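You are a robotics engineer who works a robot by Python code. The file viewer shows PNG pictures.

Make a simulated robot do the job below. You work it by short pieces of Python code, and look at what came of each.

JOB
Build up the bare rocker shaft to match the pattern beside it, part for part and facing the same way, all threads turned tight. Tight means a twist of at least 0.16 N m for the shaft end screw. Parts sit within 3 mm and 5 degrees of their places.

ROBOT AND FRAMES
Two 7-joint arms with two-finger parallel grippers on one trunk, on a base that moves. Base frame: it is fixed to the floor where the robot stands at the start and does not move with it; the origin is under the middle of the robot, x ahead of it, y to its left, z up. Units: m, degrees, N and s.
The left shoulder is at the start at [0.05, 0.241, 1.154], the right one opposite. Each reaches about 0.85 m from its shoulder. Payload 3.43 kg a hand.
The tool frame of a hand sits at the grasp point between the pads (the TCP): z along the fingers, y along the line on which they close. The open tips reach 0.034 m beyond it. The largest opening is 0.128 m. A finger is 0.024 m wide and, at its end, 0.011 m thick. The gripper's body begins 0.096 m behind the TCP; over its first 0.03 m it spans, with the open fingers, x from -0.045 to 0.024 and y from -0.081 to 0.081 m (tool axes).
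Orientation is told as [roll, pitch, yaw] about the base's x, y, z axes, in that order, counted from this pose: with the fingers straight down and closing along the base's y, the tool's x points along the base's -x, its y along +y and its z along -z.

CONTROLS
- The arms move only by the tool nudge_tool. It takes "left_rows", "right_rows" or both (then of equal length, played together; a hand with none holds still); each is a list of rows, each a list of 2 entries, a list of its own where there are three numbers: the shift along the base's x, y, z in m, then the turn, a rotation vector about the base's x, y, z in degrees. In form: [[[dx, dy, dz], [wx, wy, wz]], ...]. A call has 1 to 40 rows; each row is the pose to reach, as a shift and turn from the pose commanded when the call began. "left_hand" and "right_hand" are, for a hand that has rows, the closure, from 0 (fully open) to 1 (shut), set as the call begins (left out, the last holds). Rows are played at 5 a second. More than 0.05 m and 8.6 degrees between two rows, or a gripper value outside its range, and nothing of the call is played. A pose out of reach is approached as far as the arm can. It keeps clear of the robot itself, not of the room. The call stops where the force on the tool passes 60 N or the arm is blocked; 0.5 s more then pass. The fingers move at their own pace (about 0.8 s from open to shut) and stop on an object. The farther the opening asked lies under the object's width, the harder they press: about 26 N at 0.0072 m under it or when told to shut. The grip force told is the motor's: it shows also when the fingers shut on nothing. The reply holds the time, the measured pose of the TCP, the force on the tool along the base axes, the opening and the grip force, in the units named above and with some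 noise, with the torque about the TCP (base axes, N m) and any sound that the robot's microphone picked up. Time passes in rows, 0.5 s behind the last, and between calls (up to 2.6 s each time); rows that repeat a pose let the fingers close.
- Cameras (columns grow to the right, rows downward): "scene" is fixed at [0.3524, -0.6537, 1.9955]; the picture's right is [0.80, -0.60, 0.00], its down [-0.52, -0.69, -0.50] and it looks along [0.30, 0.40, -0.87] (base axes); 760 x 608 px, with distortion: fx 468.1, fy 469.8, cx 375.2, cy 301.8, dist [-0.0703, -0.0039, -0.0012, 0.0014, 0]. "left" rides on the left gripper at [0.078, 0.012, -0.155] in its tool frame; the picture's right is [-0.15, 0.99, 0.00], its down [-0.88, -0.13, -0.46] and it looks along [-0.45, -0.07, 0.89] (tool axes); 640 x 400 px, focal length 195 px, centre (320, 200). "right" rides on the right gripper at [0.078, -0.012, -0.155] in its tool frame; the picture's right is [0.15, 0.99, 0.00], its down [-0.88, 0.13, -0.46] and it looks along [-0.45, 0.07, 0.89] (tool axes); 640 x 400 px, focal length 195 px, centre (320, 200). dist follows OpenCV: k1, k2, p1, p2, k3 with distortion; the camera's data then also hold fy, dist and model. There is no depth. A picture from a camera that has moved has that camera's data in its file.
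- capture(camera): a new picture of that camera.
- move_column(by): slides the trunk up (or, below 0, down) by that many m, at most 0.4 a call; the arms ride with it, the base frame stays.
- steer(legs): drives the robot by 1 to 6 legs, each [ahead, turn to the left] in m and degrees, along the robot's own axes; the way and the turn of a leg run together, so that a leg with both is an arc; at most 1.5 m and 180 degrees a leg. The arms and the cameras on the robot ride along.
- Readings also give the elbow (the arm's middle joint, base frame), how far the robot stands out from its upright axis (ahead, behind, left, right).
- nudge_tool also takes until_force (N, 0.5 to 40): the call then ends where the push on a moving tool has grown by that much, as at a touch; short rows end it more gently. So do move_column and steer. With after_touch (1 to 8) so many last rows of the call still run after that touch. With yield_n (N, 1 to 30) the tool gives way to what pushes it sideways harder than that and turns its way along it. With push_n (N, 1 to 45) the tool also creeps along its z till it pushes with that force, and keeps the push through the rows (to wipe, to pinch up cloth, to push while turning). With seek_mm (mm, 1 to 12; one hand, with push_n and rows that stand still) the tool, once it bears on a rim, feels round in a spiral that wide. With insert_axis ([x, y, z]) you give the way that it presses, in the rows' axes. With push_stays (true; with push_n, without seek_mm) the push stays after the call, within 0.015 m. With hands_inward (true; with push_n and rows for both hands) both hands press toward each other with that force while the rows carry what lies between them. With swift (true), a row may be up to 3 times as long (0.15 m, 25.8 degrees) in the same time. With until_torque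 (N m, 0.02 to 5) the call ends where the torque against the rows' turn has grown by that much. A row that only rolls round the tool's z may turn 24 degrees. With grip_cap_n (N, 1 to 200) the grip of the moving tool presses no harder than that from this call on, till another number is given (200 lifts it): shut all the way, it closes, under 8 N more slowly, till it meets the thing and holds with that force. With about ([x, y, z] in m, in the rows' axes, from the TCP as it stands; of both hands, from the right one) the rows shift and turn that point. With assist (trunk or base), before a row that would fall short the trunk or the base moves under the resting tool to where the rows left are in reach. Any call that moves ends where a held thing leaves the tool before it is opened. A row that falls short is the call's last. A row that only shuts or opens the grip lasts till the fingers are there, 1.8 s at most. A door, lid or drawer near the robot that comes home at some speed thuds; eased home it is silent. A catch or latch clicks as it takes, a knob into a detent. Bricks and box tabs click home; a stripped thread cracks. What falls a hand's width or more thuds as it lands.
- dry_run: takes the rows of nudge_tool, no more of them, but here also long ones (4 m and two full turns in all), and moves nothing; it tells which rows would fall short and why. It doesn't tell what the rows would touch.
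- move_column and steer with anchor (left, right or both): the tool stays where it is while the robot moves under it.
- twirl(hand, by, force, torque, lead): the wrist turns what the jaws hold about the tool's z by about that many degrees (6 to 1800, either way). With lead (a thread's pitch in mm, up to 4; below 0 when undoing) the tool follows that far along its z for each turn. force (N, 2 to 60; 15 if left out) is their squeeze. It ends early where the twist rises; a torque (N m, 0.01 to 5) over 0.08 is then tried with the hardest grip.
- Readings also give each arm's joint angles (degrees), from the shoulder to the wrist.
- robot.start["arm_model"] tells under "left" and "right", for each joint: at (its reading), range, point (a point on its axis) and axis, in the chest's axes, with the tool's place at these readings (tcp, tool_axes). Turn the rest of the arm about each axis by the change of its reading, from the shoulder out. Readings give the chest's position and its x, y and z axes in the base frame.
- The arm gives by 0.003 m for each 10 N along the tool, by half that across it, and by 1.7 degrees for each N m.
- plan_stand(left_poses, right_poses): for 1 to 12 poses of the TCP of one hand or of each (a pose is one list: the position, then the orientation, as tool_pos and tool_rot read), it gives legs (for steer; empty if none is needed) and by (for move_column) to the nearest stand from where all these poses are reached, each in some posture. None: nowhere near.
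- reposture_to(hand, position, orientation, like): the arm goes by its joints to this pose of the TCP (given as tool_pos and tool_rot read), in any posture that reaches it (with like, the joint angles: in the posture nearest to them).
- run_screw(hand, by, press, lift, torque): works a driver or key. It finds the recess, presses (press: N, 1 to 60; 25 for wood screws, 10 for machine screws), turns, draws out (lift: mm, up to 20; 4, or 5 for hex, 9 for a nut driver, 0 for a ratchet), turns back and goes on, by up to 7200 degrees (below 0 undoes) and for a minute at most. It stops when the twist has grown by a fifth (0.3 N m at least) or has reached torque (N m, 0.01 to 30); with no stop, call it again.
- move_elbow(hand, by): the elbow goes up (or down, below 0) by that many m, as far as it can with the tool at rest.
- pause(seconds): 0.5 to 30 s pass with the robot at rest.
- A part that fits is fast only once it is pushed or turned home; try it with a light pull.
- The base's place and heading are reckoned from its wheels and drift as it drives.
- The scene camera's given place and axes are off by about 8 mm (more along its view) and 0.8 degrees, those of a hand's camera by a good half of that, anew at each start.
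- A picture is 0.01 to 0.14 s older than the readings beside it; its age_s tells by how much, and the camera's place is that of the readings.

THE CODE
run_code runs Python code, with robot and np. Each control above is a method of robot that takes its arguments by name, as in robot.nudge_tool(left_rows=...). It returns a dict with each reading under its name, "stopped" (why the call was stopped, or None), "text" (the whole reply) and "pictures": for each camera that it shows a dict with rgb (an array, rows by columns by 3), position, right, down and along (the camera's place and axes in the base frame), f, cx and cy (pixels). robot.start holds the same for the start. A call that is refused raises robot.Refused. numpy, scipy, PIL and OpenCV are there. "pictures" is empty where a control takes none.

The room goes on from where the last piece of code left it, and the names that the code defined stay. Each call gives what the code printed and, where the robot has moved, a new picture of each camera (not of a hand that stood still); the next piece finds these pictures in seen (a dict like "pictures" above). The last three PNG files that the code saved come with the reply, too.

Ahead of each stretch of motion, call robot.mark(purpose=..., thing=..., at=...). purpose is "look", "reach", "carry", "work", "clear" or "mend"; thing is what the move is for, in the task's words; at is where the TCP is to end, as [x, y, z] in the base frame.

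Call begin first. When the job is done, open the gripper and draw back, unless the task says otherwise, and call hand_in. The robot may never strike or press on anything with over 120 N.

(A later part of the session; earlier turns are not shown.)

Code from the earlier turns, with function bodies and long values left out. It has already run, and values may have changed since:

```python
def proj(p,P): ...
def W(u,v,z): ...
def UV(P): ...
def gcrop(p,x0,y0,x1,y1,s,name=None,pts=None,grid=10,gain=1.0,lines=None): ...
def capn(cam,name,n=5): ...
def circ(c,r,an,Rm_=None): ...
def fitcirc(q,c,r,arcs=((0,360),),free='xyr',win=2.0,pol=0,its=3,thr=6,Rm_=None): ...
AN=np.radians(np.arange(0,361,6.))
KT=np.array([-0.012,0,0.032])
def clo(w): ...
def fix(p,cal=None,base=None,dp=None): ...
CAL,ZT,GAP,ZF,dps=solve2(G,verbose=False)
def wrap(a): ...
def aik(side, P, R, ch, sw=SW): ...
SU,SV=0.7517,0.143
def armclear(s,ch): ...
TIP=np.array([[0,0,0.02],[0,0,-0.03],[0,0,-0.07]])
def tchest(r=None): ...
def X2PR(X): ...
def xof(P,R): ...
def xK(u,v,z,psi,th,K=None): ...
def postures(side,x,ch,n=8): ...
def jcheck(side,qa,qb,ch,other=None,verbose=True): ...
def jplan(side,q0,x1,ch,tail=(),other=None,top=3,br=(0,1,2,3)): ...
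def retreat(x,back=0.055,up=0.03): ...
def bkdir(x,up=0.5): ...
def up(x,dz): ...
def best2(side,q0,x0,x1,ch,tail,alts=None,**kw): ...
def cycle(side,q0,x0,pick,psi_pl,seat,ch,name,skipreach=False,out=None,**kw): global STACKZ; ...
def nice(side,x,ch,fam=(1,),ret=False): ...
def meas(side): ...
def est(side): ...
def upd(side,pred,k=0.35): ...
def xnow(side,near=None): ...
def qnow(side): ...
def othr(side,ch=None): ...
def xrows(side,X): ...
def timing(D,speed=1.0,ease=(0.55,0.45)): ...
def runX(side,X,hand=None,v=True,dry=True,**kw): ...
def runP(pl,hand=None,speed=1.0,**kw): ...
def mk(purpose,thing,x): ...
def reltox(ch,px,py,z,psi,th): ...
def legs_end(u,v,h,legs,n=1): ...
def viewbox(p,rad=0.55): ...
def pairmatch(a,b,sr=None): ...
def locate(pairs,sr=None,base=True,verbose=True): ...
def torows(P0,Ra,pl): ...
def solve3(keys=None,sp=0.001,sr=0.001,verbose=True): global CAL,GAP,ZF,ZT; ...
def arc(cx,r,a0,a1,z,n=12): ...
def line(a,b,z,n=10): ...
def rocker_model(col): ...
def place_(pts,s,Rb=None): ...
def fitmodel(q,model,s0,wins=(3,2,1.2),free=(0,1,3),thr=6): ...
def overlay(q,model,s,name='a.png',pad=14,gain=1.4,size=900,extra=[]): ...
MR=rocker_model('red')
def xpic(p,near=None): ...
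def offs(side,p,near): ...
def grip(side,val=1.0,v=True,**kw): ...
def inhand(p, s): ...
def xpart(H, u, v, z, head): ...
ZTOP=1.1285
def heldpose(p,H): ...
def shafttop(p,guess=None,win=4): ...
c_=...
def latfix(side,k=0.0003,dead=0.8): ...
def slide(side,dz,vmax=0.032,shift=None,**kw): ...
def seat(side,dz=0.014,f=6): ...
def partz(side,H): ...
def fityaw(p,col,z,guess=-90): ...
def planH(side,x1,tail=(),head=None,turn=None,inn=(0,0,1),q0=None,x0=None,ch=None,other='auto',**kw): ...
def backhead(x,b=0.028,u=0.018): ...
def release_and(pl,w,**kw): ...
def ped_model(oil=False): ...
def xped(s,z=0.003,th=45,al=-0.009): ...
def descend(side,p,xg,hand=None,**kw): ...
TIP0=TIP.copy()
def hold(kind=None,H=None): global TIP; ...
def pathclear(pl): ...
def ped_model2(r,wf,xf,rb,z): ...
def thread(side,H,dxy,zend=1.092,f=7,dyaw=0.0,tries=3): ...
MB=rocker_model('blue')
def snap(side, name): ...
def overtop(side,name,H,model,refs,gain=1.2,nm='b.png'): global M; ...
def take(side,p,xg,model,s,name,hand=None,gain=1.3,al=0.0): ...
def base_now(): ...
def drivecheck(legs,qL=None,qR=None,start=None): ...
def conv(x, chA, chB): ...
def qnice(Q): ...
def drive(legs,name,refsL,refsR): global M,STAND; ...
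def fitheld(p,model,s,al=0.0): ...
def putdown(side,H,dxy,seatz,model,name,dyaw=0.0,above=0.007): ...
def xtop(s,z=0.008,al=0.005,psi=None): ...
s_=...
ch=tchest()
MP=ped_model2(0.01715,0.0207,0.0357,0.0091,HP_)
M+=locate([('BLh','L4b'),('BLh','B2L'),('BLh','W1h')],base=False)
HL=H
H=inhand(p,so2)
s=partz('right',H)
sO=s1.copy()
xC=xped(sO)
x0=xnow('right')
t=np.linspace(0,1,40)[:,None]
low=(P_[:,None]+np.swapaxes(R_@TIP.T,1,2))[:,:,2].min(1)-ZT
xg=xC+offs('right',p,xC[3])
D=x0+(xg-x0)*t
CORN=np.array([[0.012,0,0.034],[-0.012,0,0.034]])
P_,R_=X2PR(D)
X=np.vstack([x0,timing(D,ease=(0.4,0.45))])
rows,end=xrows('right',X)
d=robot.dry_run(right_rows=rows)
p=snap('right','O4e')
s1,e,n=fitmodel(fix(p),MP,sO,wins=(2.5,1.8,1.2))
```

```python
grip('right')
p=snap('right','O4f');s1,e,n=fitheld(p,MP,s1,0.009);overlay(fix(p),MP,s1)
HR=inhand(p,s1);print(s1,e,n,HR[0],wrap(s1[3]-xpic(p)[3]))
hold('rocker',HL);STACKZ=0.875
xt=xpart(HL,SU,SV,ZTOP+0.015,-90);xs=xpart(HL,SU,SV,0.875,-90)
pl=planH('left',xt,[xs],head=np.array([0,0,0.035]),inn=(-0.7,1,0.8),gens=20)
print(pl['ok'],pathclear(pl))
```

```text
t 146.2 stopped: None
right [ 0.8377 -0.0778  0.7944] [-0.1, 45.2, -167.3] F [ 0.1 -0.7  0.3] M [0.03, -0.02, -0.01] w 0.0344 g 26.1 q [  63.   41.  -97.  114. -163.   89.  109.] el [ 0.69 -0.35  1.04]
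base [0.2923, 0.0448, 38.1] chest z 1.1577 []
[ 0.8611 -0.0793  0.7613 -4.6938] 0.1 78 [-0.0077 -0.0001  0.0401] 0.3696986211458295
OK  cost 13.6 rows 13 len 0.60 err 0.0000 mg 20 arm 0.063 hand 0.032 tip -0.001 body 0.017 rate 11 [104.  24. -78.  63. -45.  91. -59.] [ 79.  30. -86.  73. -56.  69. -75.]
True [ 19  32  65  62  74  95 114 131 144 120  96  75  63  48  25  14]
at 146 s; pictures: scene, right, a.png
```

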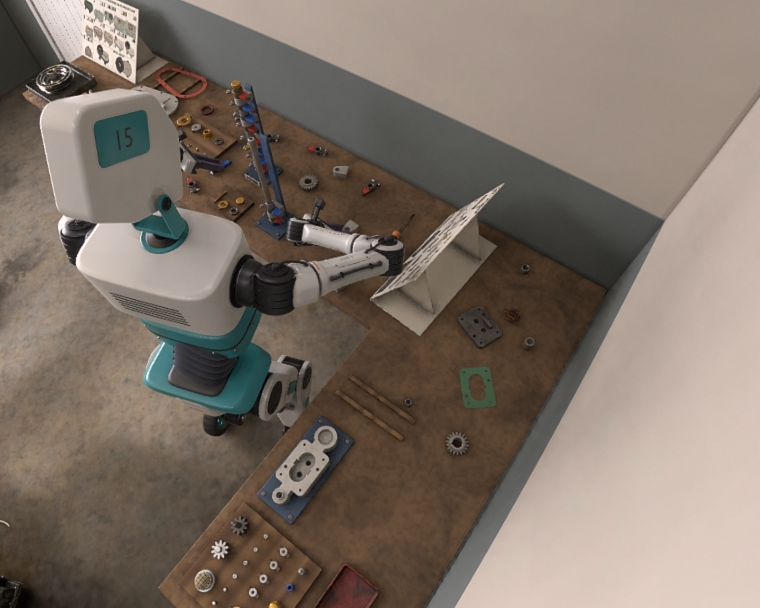

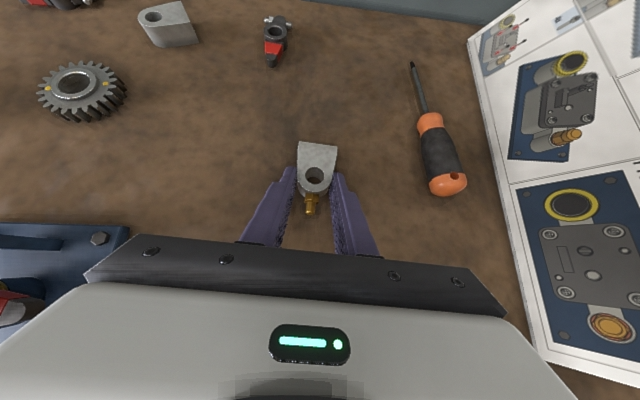

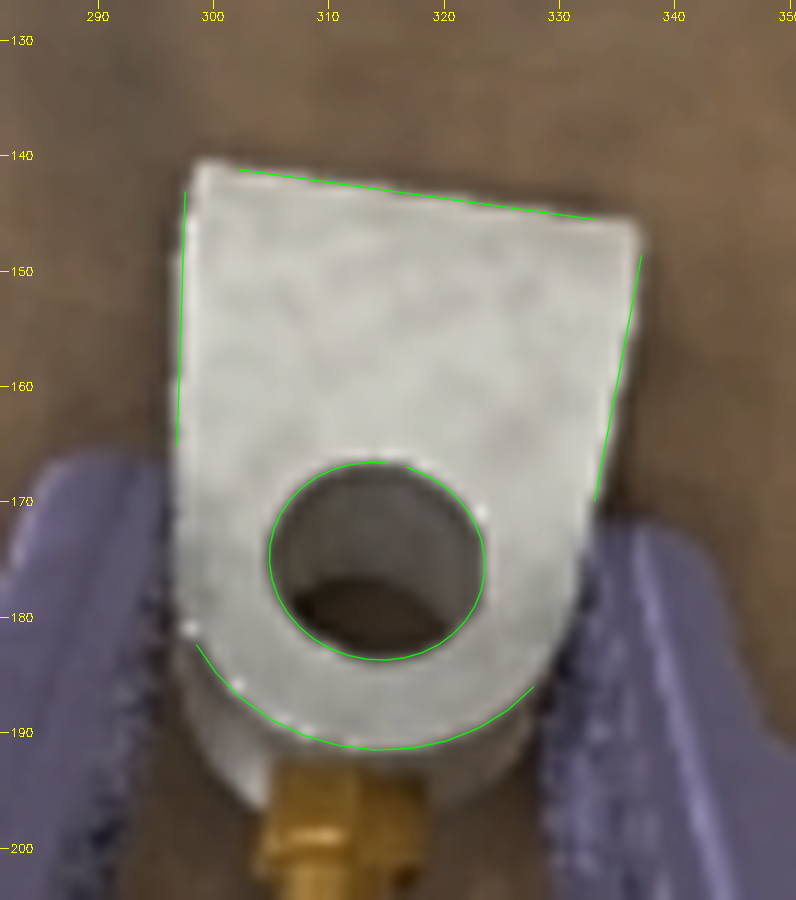

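```python
mk('carry','blue rocker',xs)
runP(pl)
p,s0,s1=overtop('left','BLt',HL,MB,['W1t','P4t','B2R','W1j'])
print(shafttop(p))
```

```text
t 149.9 stopped: None
left [0.7512 0.1562 1.177 ] [0.7, 44.6, 110.3] F [ 0.1  0.5 -1.8] M [0.04, 0.02, 0.02] w 0.0294 g 25.8 q [104.  24. -77.  64. -46.  91. -58.] el [0.48 0.4  1.23]
base [0.2923, 0.0448, 38.2] chest z 1.1599 []
  q-pred [-0.  0.  1.  1. -1. -0.  1.]
{('BLt', 'W1t'): (77, 0.12), ('BLt', 'P4t'): (80, 0.13), ('BLt', 'B2R'): (71, 0.24), ('BLt', 'W1j'): (76, 0.1)}
BLt [ 0.6 -0.3  0.7 -0.2 -0.1  0.2]
BASE [ 0.0027  0.0041 -0.6635]
part [  0.751    0.1415   1.1423 -89.9032] refit [  0.7511   0.1419   1.1423 -91.1035] 0.41 88
(array([0.7511, 0.1444, 1.1285]), np.float64(0.0054), 0.12, 46)
at 150 s; pictures: scene, left, b.png
```

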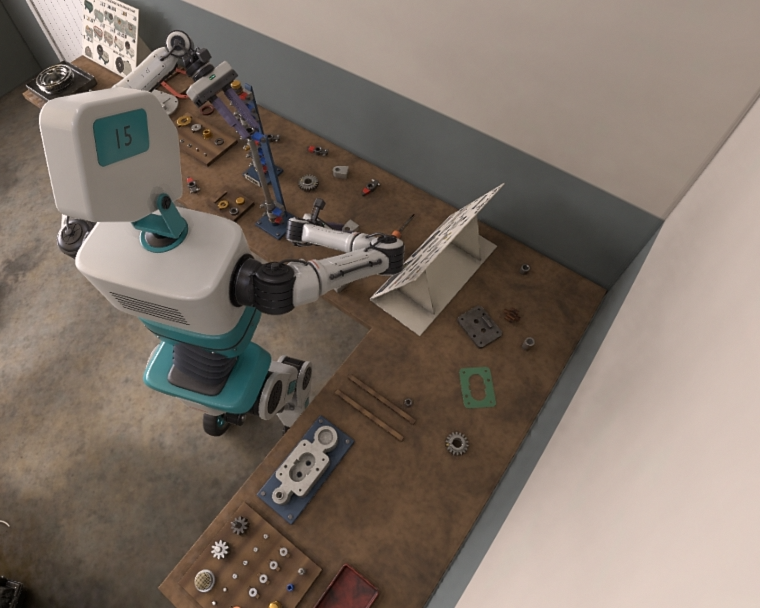

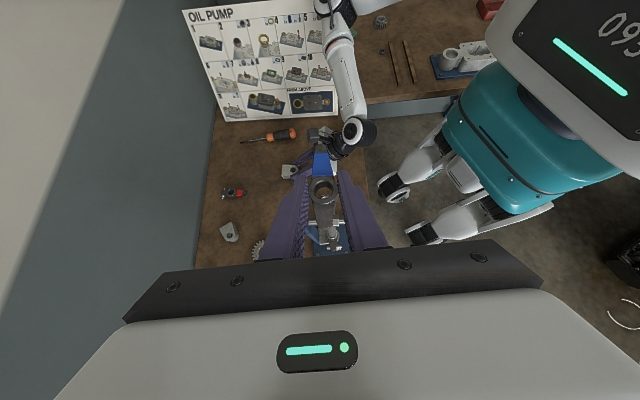

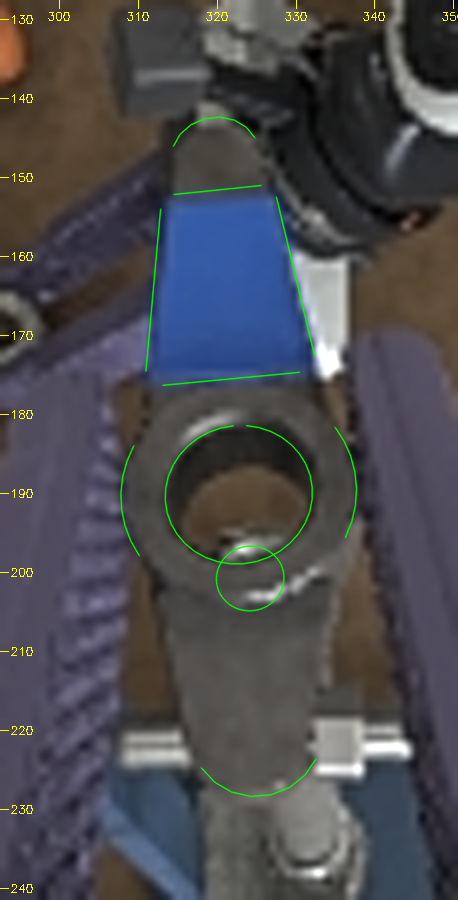

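```python
q=fix(p)
ex=[proj(q,circ(W(SU,SV,ZTOP),0.0049,AN)),proj(q,circ(W(SU,SV,ZTOP-0.002),0.009,AN))]
overlay(q,MB[:1],s1,'a.png',extra=ex,gain=1.6,pad=8)
gcrop(p,305,175,341,211,24,'b.png',gain=1.6)
print(partz('left',HL), xpic(p), xnow('left'))
```

```text
[  0.7515   0.1428   1.143  -89.969 ] [  0.7506   0.1548   1.1766 -88.0514  44.6991   0.5156] [  0.751    0.1562   1.1773 -88.1188  44.8417   0.3637]
at 150 s; pictures: a.png, b.png
```

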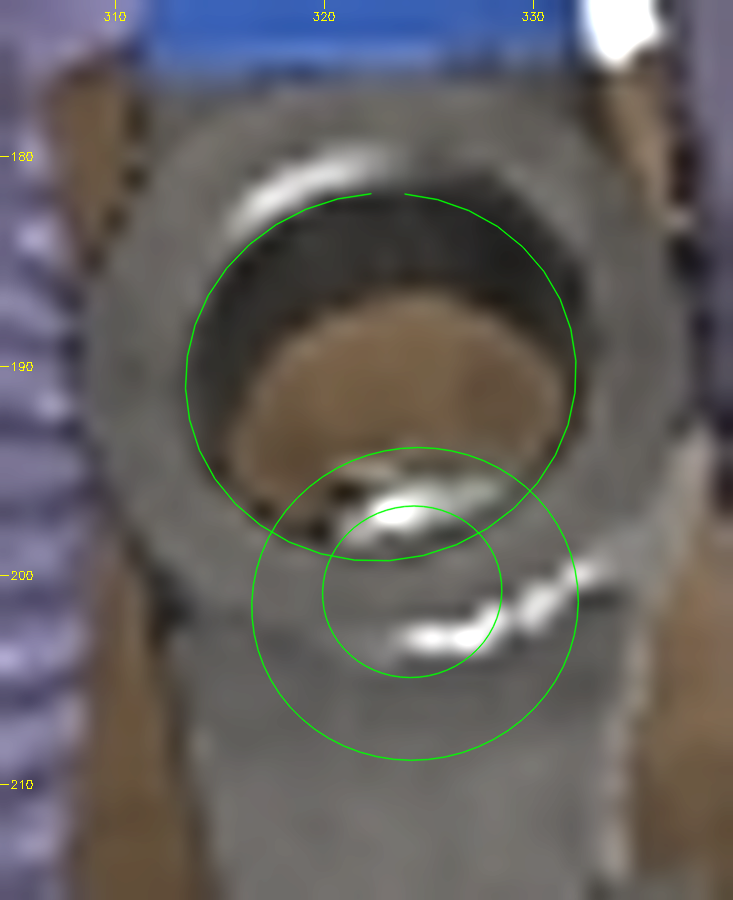

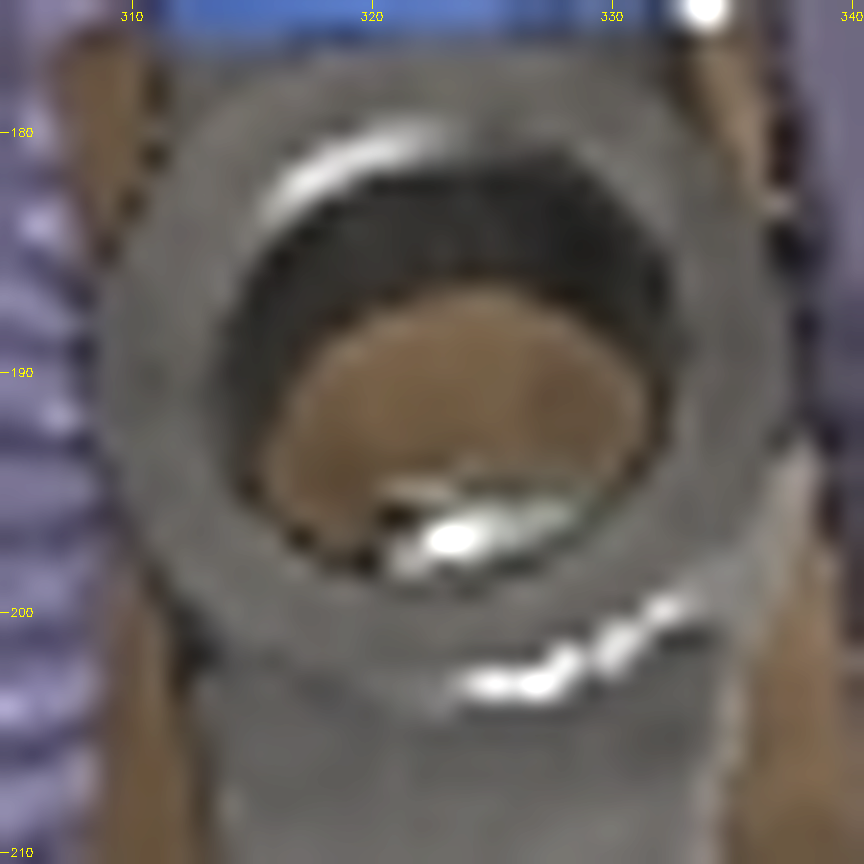

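```python
ok,p=putdown('left',HL,[0.0006,0.0012],0.875,MB,'BL')
```

```text
t 151.6 stopped: stopped in row 6 (left hand): the force on the tool changed by as much as was asked; the commanded pose now lies on the row's line, as far along as the tool got
left [0.7522 0.1576 1.1608] [1.1, 44.6, 110.3] F [-3.6  1.1 -3. ] M [0.01, 0.13, -0.07] w 0.0294 g 26.3 q [102.  25. -78.  65. -47.  90. -59.] el [0.48 0.41 1.22]
base [0.2923, 0.0448, 38.2] chest z 1.1598 []
   part [  0.7514   0.1442   1.1253 -90.0871]
False [  0.7514   0.1442   1.1253 -90.0357]
at 152 s; pictures: scene, left, a.png
```

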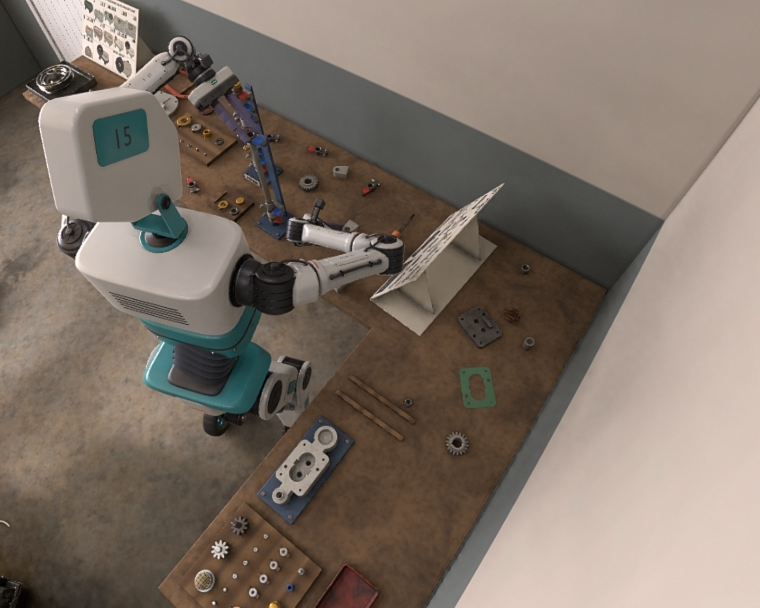

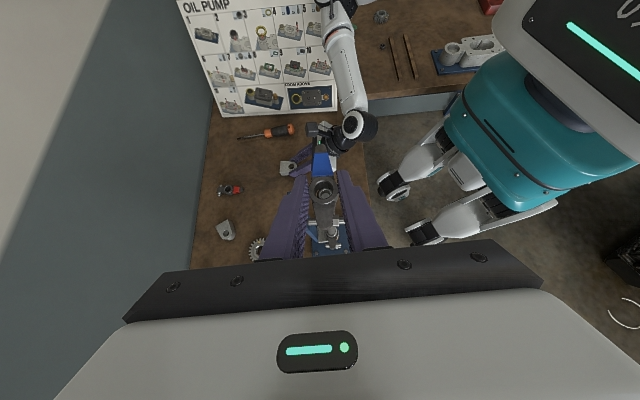

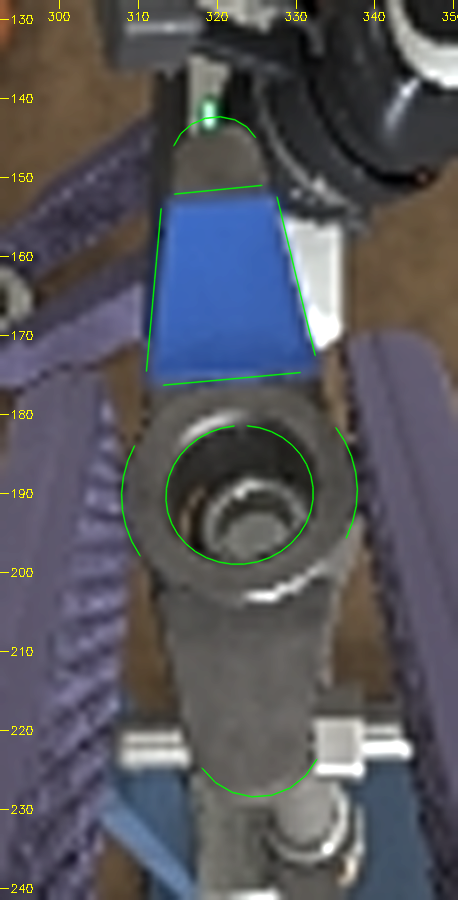

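```python
q=fix(p);s0,Rp=heldpose(p,HL)
print(shafttop(p,win=3))
c,r_,e,n=fitcirc(q,W(s0[0],s0[1],s0[2]+0.0177),0.0095,free='xyr',win=1.5);print('bore',UV(c),r_,e,n)
print(latfix('left',0.0004,0.5))
gcrop(p,305,175,341,211,24,'b.png',gain=1.6)
```

```text
(array([0.7501, 0.1438, 1.1285]), np.float64(0.0053), 0.16, 63)
bore [0.7506 0.1433 1.143 ] 0.009178328377297311 0.24702241825548488 69
[-0.0013  0.0004  0.      0.      0.      0.    ]
at 152 s; pictures: b.png
```

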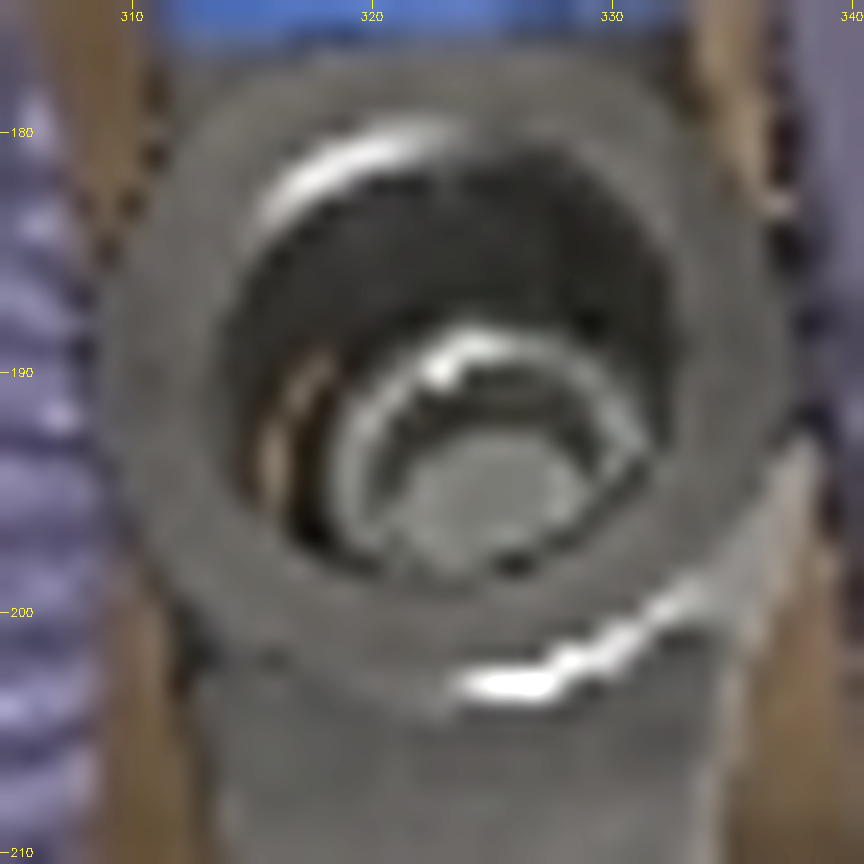

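```python
ok,p=putdown('left',HL,[-0.0012,0.0002],0.875,MB,'BL')
```

```text
t 152.9 stopped: stopped in row 4 (left hand): the force on the tool changed by as much as was asked; the commanded pose now lies on the row's line, as far along as the tool got
left [0.75   0.1583 1.1538] [0.8, 44.6, 110.3] F [-1.5  2.8 -2.3] M [0.08, 0.04, -0.04] w 0.0294 g 26.6 q [101.  26. -78.  66. -47.  89. -59.] el [0.48 0.41 1.22]
base [0.2923, 0.0448, 38.2] chest z 1.1598 []
   part [  0.7501   0.1444   1.1194 -90.0225]
t 154.6 stopped: None
left [0.7506 0.1576 1.1253] [0.6, 44.9, 110.2] F [ 1.2  1.9 -1.4] M [0.05, -0.04, 0.04] w 0.0294 g 26.5 q [ 98.  28. -78.  70. -48.  86. -60.] el [0.47 0.42 1.2 ]
base [0.2923, 0.0448, 38.1] chest z 1.1599 []
   part [  0.7502   0.1448   1.0918 -89.9773]
True [  0.7503   0.1448   1.0919 -89.914 ]
t 157.2 stopped: None
left [0.7504 0.1587 0.9172] [0.7, 44.9, 110.2] F [-0.4 -1.9 -3.1] M [0.02, -0.03, 0.03] w 0.0294 g 26.2 q [ 79.  30. -86.  74. -56.  70. -74.] el [0.46 0.42 1.11]
base [0.2923, 0.0448, 38.1] chest z 1.1599 []
t 158.6 stopped: stopped in row 4 (left hand): the force on the tool changed by as much as was asked; the commanded pose now lies on the row's line, as far along as the tool got
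left [0.7495 0.1584 0.9107] [0.2, 45.1, 109.9] F [-0.6 -0.2  0.5] M [0.01, -0.04, 0.01] w 0.0294 g 25.5 q [ 78.  30. -86.  74. -56.  69. -75.] el [0.46 0.42 1.1 ]
base [0.2923, 0.0448, 38.2] chest z 1.1599 []
seated [  0.7499   0.1444   0.8765 -89.9434]
at 159 s; pictures: scene, left, a.png, b.png
```

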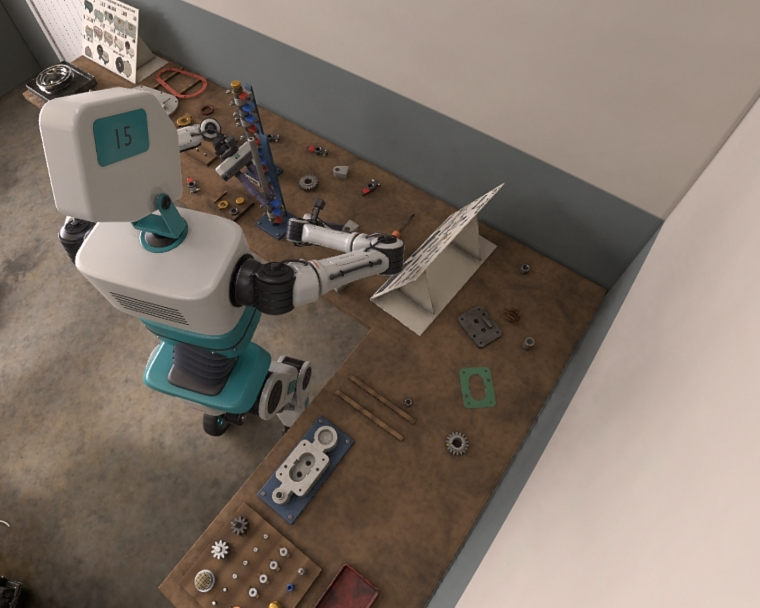

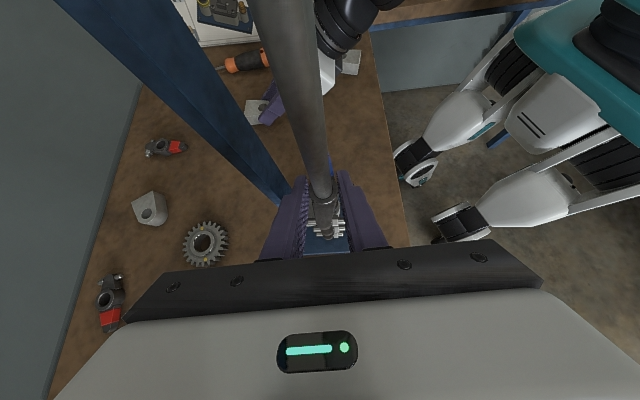

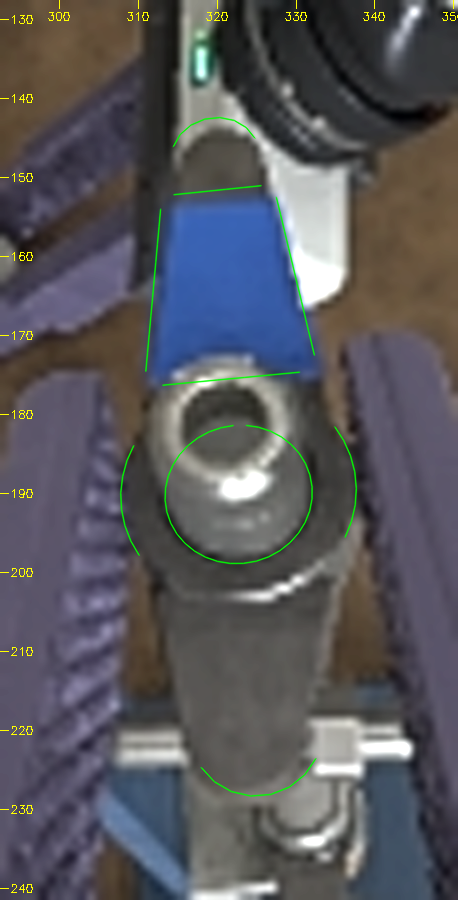

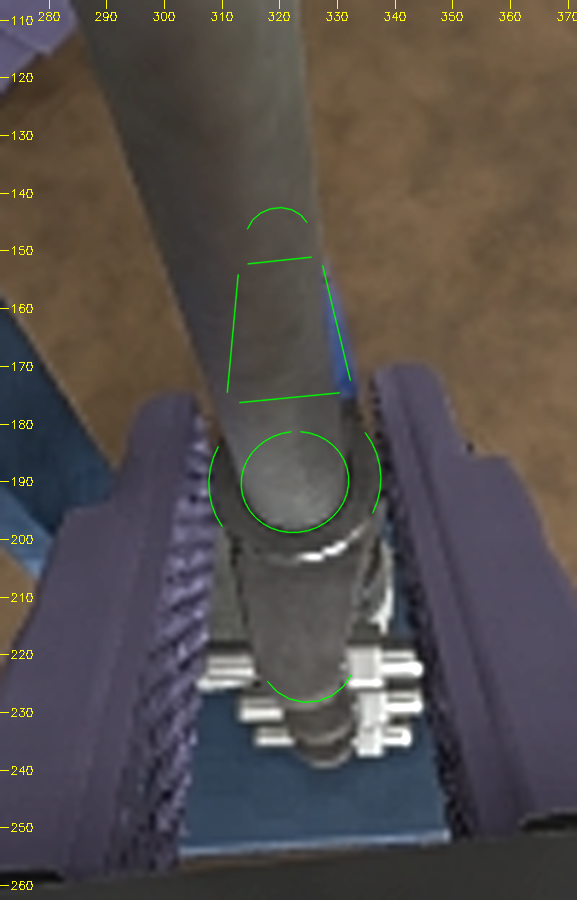

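```python
hold();STACKZ=0.894
sR=np.array([0.7039,0.5084,ZT,66.])
res={}
for psi in (60,66):
    xg=xK(sR[0],sR[1],ZT+0.0035,psi,45);xh=up(xg,0.045)
    a=planH('left',xh,[xg],head=backhead(xnow('left')),inn=(0,0,1),gens=20)
    res[psi]=a;print(pathclear(a))
    Hq=inhand_=None
```

```text
OK  cost 9.3 rows 19 len 0.34 err 0.0000 mg 12 arm 0.088 hand 0.045 tip 0.000 body 0.104 rate 12 [  80.   51. -105.  102. -148.   78.  107.] [  75.   48. -106.   97. -152.   74.  111.]
BAD cost 93.6 rows 27 len 0.39 err 0.1856 mg 0 arm 0.058 hand 0.035 tip 0.000 body 0.077 rate 15 [  95.   22. -147.  108. -150.   87. -172.] [  88.   31. -147.  104. -164.   79. -172.]
[ 13  31  45  59  73  87 102 112 111 110 109 109 105 101  96  92  88  84  80  73  67]
OK  cost 9.6 rows 20 len 0.34 err 0.0000 mg 15 arm 0.087 hand 0.045 tip 0.000 body 0.104 rate 12 [  81.   48. -105.   99. -145.   82.  111.] [  76.   45. -107.   94. -149.   78.  115.]
BAD cost 90.2 rows 26 len 0.42 err 0.1741 mg 0 arm 0.058 hand 0.038 tip 0.004 body 0.071 rate 12 [  96.   23. -147.  109. -148.   87. -172.] [  89.   25. -147.  101. -154.   80. -172.]
[ 12  30  43  57  71  85  99 107 105 104 102 102 102 100  96  92  89  86  83  79  73  67]
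at 159 s; pictures: none, as the robot has not moved
```

```python
a=res[66];xg=xK(sR[0],sR[1],ZT+0.0035,66,45)
mk('reach','red rocker',xg)
release_and(a,0.0365)
p=capn('left','RLh');M+=locate([('RLh',k) for k in ['L4b','W1h','B2L']],base=False)
s,e,n=fitmodel(fix(p),MR,sR,wins=(5,3,2,1.2));print(s,e,n);overlay(fix(p),MR,s)
```

```text
t 164.3 stopped: None
left [0.699  0.4948 0.8385] [0.5, 45.0, -96.0] F [0.2 0.2 1.5] M [-0.01, -0.04, -0.02] w 0.0365 g 0.1 q [  80.   48. -104.   99. -145.   82.  111.] el [0.38 0.48 1.11]
base [0.2923, 0.0448, 38.1] chest z 1.1565 []
  q-pred [-0.  0.  1.  0. -0. -0. -0.]
{('RLh', 'L4b'): (58, 0.1), ('RLh', 'W1h'): (56, 0.14), ('RLh', 'B2L'): (51, 0.16)}
RLh [ 1.5 -0.2 -0.2  0.3 -0.4  0.9]
BASE [ 0.0027  0.0041 -0.6635]
[ 0.7039  0.5083  0.7613 66.514 ] 0.23 100
at 164 s; pictures: scene, left, a.png
```

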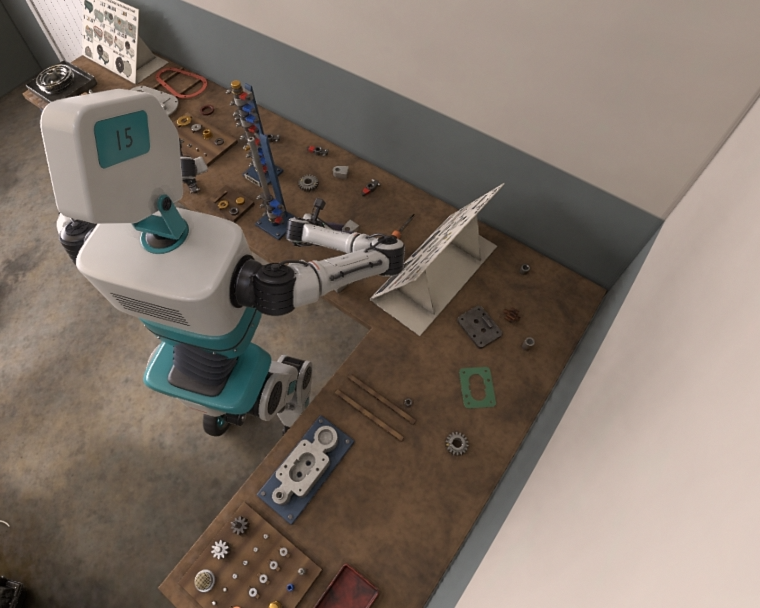

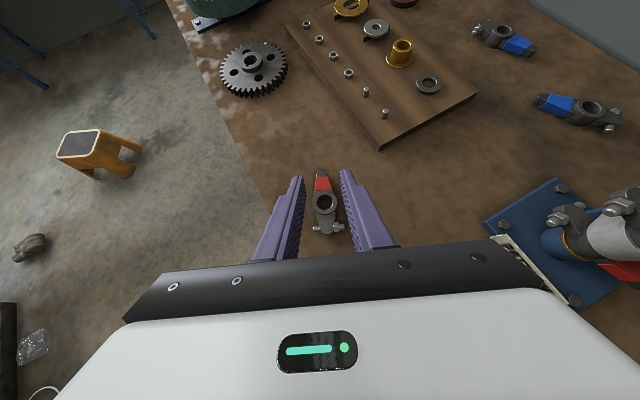

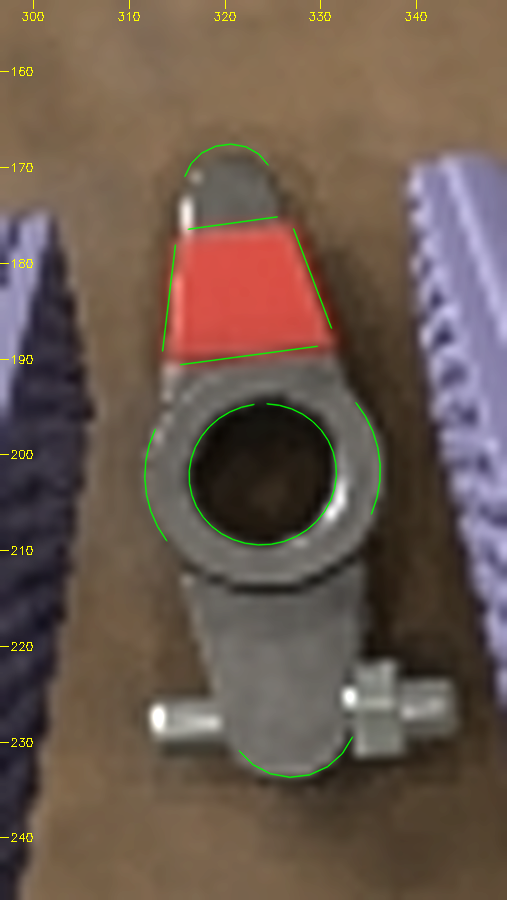

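```python
xg=xK(s[0],s[1],ZT+0.0035,s[3]+1,45)
HL=take('left',p,xg,MR,s,'RLg',hand=clo(0.044))
hold('ped',HR);STACKZ=0.894
xt=xpart(HR,SU,SV,ZTOP+0.014,0);xs=xpart(HR,SU,SV,0.894,0)
pl=planH('right',xt,[xs],head=np.array([0,0,0.03]),inn=(-0.7,-1,0.7),gens=20)
print(pl['ok'],pathclear(pl))
```

```text
t 166.9 stopped: None
left [0.6983 0.4965 0.7959] [-0.3, 44.8, -94.7] F [ 0.6 -0.1  0.1] M [-0.02, -0.01, 0.0] w 0.0296 g 25.5 q [  76.   44. -106.   93. -148.   79.  115.] el [0.4  0.47 1.09]
base [0.2923, 0.0448, 38.1] chest z 1.1611 []
held [ 0.7022  0.5085  0.7613 66.5073] 0.27 89 in tool [-0.0157 -0.0005  0.034 ] yaw-psi -1.1
BAD cost 27.3 rows 10 len 0.48 err 0.0000 mg 0 arm 0.049 hand 0.044 tip -0.000 body 0.018 rate 14 [ 115.   -1.  -81.   91. -109.  114.  104.] [  92.   -3. -104.  100. -127.  102.  124.]
False [ 25  59 100 138 136 144 135 120  94  64  43  21  14]
at 167 s; pictures: scene, left, a.png
```

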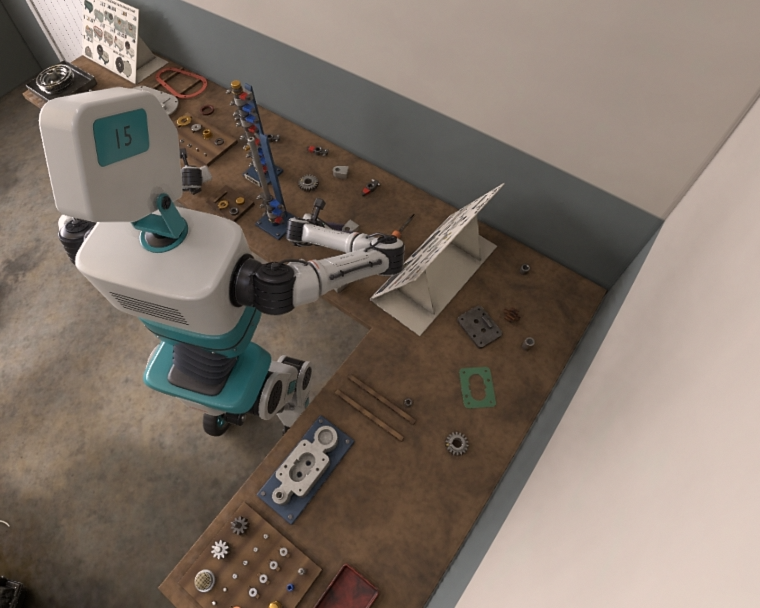

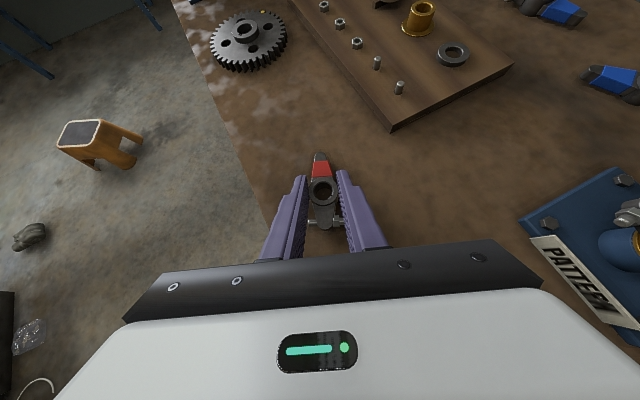

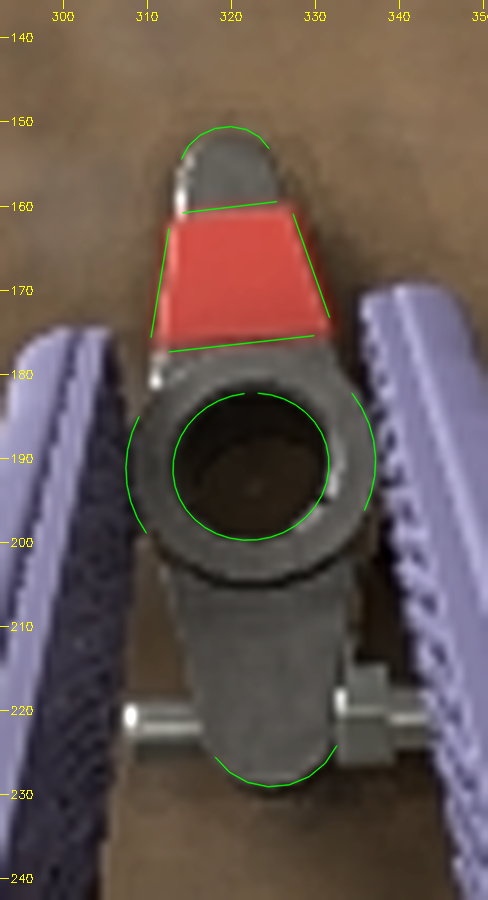

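```python
print(np.round(pl['o']['Q'][[0,5,10,15,18,21,24,28,-1]]));print(np.round(pl['o']['mg']))
ch=tchest();postures('right',xt,ch);postures('right',xs,ch)
s_=aik('right',*X2PR(xt),ch);c_=armclear(s_,ch)
for k in range(0,len(c_)):
    if s_['mg'][1][k]>-3:print(k,np.round(s_['q'][1,k]),np.round(s_['el'][k],2),round(c_[k],3))
pls=[planH('right',xt,[xs],head=np.array([0,0,0.03]),inn=i_,gens=25,seed=sd_) for i_,sd_ in(((-0.7,-1,0.7),1),((0,-1,0.7),2),((-1,-0.3,0.7),3))]
```

```text
Traceback (most recent call last):
  File "code114", line 1, in <module>
    print(np.round(pl['o']['Q'][[0,5,10,15,18,21,24,28,-1]]));print(np.round(pl['o']['mg']))
                   ~~~~~~~~~~~~^^^^^^^^^^^^^^^^^^^^^^^^^^^^
IndexError: index 28 is out of bounds for axis 0 with size 27
at 167 s; pictures: none, as the robot has not moved
```

```python
print(np.round(pl['o']['Q'][[0,5,10,15,18,21,23,24,-1]]));print(np.round(pl['o']['mg']))
ch=tchest();postures('right',xt,ch);postures('right',xs,ch)
s_=aik('right',*X2PR(xt),ch);c_=armclear(s_,ch)
for k in range(0,len(c_)):
    for b_ in range(4):
        if s_['mg'][b_][k]>-3:print(b_,k,np.round(s_['q'][b_,k]),np.round(s_['el'][k],2),round(c_[k],3))
pls=[planH('right',xt,[xs],head=np.array([0,0,0.03]),inn=i_,gens=25,seed=sd_) for i_,sd_ in(((-0.7,-1,0.7),1),((0,-1,0.7),2),((-1,-0.3,0.7),3))]
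```

```text
[[  68.   38.  -95.  116. -156.   98.  108.]
 [  77.   31.  -87.  119. -145.  114.  105.]
 [  95.   28.  -86.  121. -128.  115.  107.]
 [ 108.   20.  -80.  115. -116.  115.  105.]
 [ 113.   11.  -79.  106. -110.  115.  105.]
 [ 115.   -1.  -81.   91. -109.  114.  104.]
 [ 106.   -1.  -89.   99. -115.  110.  114.]
 [ 101.   -1.  -94.  101. -119.  107.  118.]
 [  92.   -3. -104.  100. -127.  102.  124.]]
[ 8. 11.  8.  5.  3.  1.  0.  0.  0.  0.  0.  0.  0.  0.  0.  0.  0.  0.  0.  0.  0.  1.  3.  5.  8. 10. 13.]
 branch 0 n 9 best 0.8 [131.  -1. -97.  91.  89. -97. -73.] el [ 0.64 -0.15  1.36] D 0.46
 branch 1 n 9 best 0.8 [131.  -1. -97.  91. -91.  97. 107.] el [ 0.64 -0.15  1.36] D 0.46
 branch 0 n 9 best 0.8 [  97.   -4. -108.  100.   57.  -97.  -53.] el [ 0.7  -0.1   1.19] D 0.42
 branch 1 n 9 best 0.8 [  97.   -4. -108.  100. -123.   97.  127.] el [ 0.7  -0.1   1.19] D 0.42
0 0 [ 166.  -17. -132.   91.  130.  -61.  -85.] [ 0.47 -0.12  1.44] -0.032
1 0 [ 166.  -17. -132.   91.  -50.   61.   95.] [ 0.47 -0.12  1.44] -0.032
0 1 [ 169.  -20. -135.   91.  136.  -58.  -89.] [ 0.45 -0.12  1.44] -0.046
1 1 [ 169.  -20. -135.   91.  -44.   58.   91.] [ 0.45 -0.12  1.44] -0.046
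0 2 [ 172.  -23. -138.   91.  142.  -55.  -93.] [ 0.43 -0.11  1.44] -0.06
1 2 [ 172.  -23. -138.   91.  -38.   55.   87.] [ 0.43 -0.11  1.44] -0.06
0 47 [ 115.   -1.  -80.   91.   71. -115.  -76.] [ 0.68 -0.13  1.29] 0.043
1 47 [ 115.   -1.  -80.   91. -109.  115.  104.] [ 0.68 -0.13  1.29] 0.043
0 48 [ 119.   -1.  -84.   91.   76. -110.  -75.] [ 0.67 -0.13  1.31] 0.043
1 48 [ 119.   -1.  -84.   91. -104.  110.  105.] [ 0.67 -0.13  1.31] 0.043
0 49 [ 123.   -0.  -89.   91.   80. -106.  -74.] [ 0.66 -0.14  1.33] 0.043
1 49 [ 123.   -0.  -89.   91. -100.  106.  106.] [ 0.66 -0.14  1.33] 0.043
0 50 [ 127.   -0.  -93.   91.   84. -102.  -73.] [ 0.65 -0.14  1.35] 0.043
1 50 [127.  -0. -93.  91. -96. 102. 107.] [ 0.65 -0.14  1.35] 0.043
0 51 [131.  -1. -97.  91.  89. -97. -73.] [ 0.64 -0.15  1.36] 0.042
1 51 [131.  -1. -97.  91. -91.  97. 107.] [ 0.64 -0.15  1.36] 0.042
0 52 [ 136.   -2. -101.   91.   93.  -93.  -73.] [ 0.62 -0.15  1.38] 0.04
1 52 [ 136.   -2. -101.   91.  -87.   93.  107.] [ 0.62 -0.15  1.38] 0.04
0 53 [ 140.   -2. -105.   91.   97.  -89.  -73.] [ 0.6  -0.15  1.39] 0.037
1 53 [ 140.   -2. -105.   91.  -83.   89.  107.] [ 0.6  -0.15  1.39] 0.037
0 54 [ 144.   -4. -109.   91.  101.  -84.  -74.] [ 0.59 -0.15  1.41] 0.035
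1 54 [ 144.   -4. -109.   91.  -79.   84.  106.] [ 0.59 -0.15  1.41] 0.035
0 55 [ 148.   -5. -113.   91.  105.  -80.  -75.] [ 0.57 -0.15  1.42] 0.033
1 55 [ 148.   -5. -113.   91.  -75.   80.  105.] [ 0.57 -0.15  1.42] 0.033
0 56 [ 152.   -7. -117.   91.  110.  -76.  -76.] [ 0.55 -0.14  1.43] 0.03
1 56 [ 152.   -7. -117.   91.  -70.   76.  104.] [ 0.55 -0.14  1.43] 0.03
0 57 [ 155.   -9. -121.   91.  114.  -72.  -78.] [ 0.53 -0.14  1.43] 0.021
1 57 [ 155.   -9. -121.   91.  -66.   72.  102.] [ 0.53 -0.14  1.43] 0.021
0 58 [ 159.  -11. -125.   91.  119.  -68.  -80.] [ 0.51 -0.14  1.44] 0.004
1 58 [ 159.  -11. -125.   91.  -61.   68.  100.] [ 0.51 -0.14  1.44] 0.004
0 59 [ 162.  -14. -128.   91.  124.  -64.  -82.] [ 0.49 -0.13  1.44] -0.016
1 59 [ 162.  -14. -128.   91.  -56.   64.   98.] [ 0.49 -0.13  1.44] -0.016
BAD cost 27.3 rows 10 len 0.48 err 0.0000 mg 0 arm 0.049 hand 0.042 tip -0.001 body 0.018 rate 12 [ 116.   -1.  -82.   91. -107.  113.  105.] [  94.   -3. -105.  100. -126.  100.  125.]
BAD cost 27.3 rows 10 len 0.48 err 0.0000 mg 0 arm 0.049 hand 0.042 tip -0.000 body 0.018 rate 12 [ 115.   -1.  -81.   91. -108.  114.  104.] [  93.   -3. -104.  100. -127.  101.  124.]
OK  cost 18.6 rows 16 len 0.60 err 0.0000 mg 8 arm 0.038 hand 0.046 tip 0.000 body 0.018 rate 14 [ 123.   -0.  -88.   91. -100.  107.  106.] [ 101.   -5. -111.  100. -120.   94.  129.]
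at 167 s; pictures: none, as the robot has not moved
```

```python
pl=pls[2];print(pathclear(pl))
mk('carry','oil pedestal',xs)
runP(pl)
p,s0,s1=overtop('right','O7t',HR,MP,['W1t','P4t','W1j'])
q=fix(p);ex=[proj(q,circ(W(SU,SV,ZTOP),0.0049,AN)),proj(q,circ(W(SU,SV,ZTOP),0.0068,AN))]
overlay(q,MP[:1],s1,'a.png',extra=ex,gain=1.3,pad=8);print(partz('right',HR))
```

```text
[ 26  57  83 111 142 155 156 142 125 103  81  70  63  54  46  39  25  14]
t 171.0 stopped: None
right [0.7269 0.1431 1.1764] [-0.2, 44.9, -162.4] F [ 0.4 -0.2 -1. ] M [-0.01, -0.04, 0.0] w 0.0345 g 26.4 q [130.  -0. -95.  91. -93.  99. 107.] el [ 0.64 -0.15  1.36]
base [0.2923, 0.0448, 38.1] chest z 1.1608 []
  q-pred [ 7. -0. -7. -0.  8. -8.  0.]
{('O7t', 'W1t'): (137, 0.1), ('O7t', 'P4t'): (157, 0.11), ('O7t', 'W1j'): (142, 0.11)}
O7t [ 0.4 -1.1 -0.2 -0.7  0.7 -0.1]
BASE [ 0.0027  0.0041 -0.6635]
part [0.7503 0.142  1.1411 0.2702] refit [0.7505 0.142  1.1411 0.2102] 0.1 77
[0.7511 0.1431 1.1423 0.0915]
at 171 s; pictures: scene, right, b.png, a.png
```

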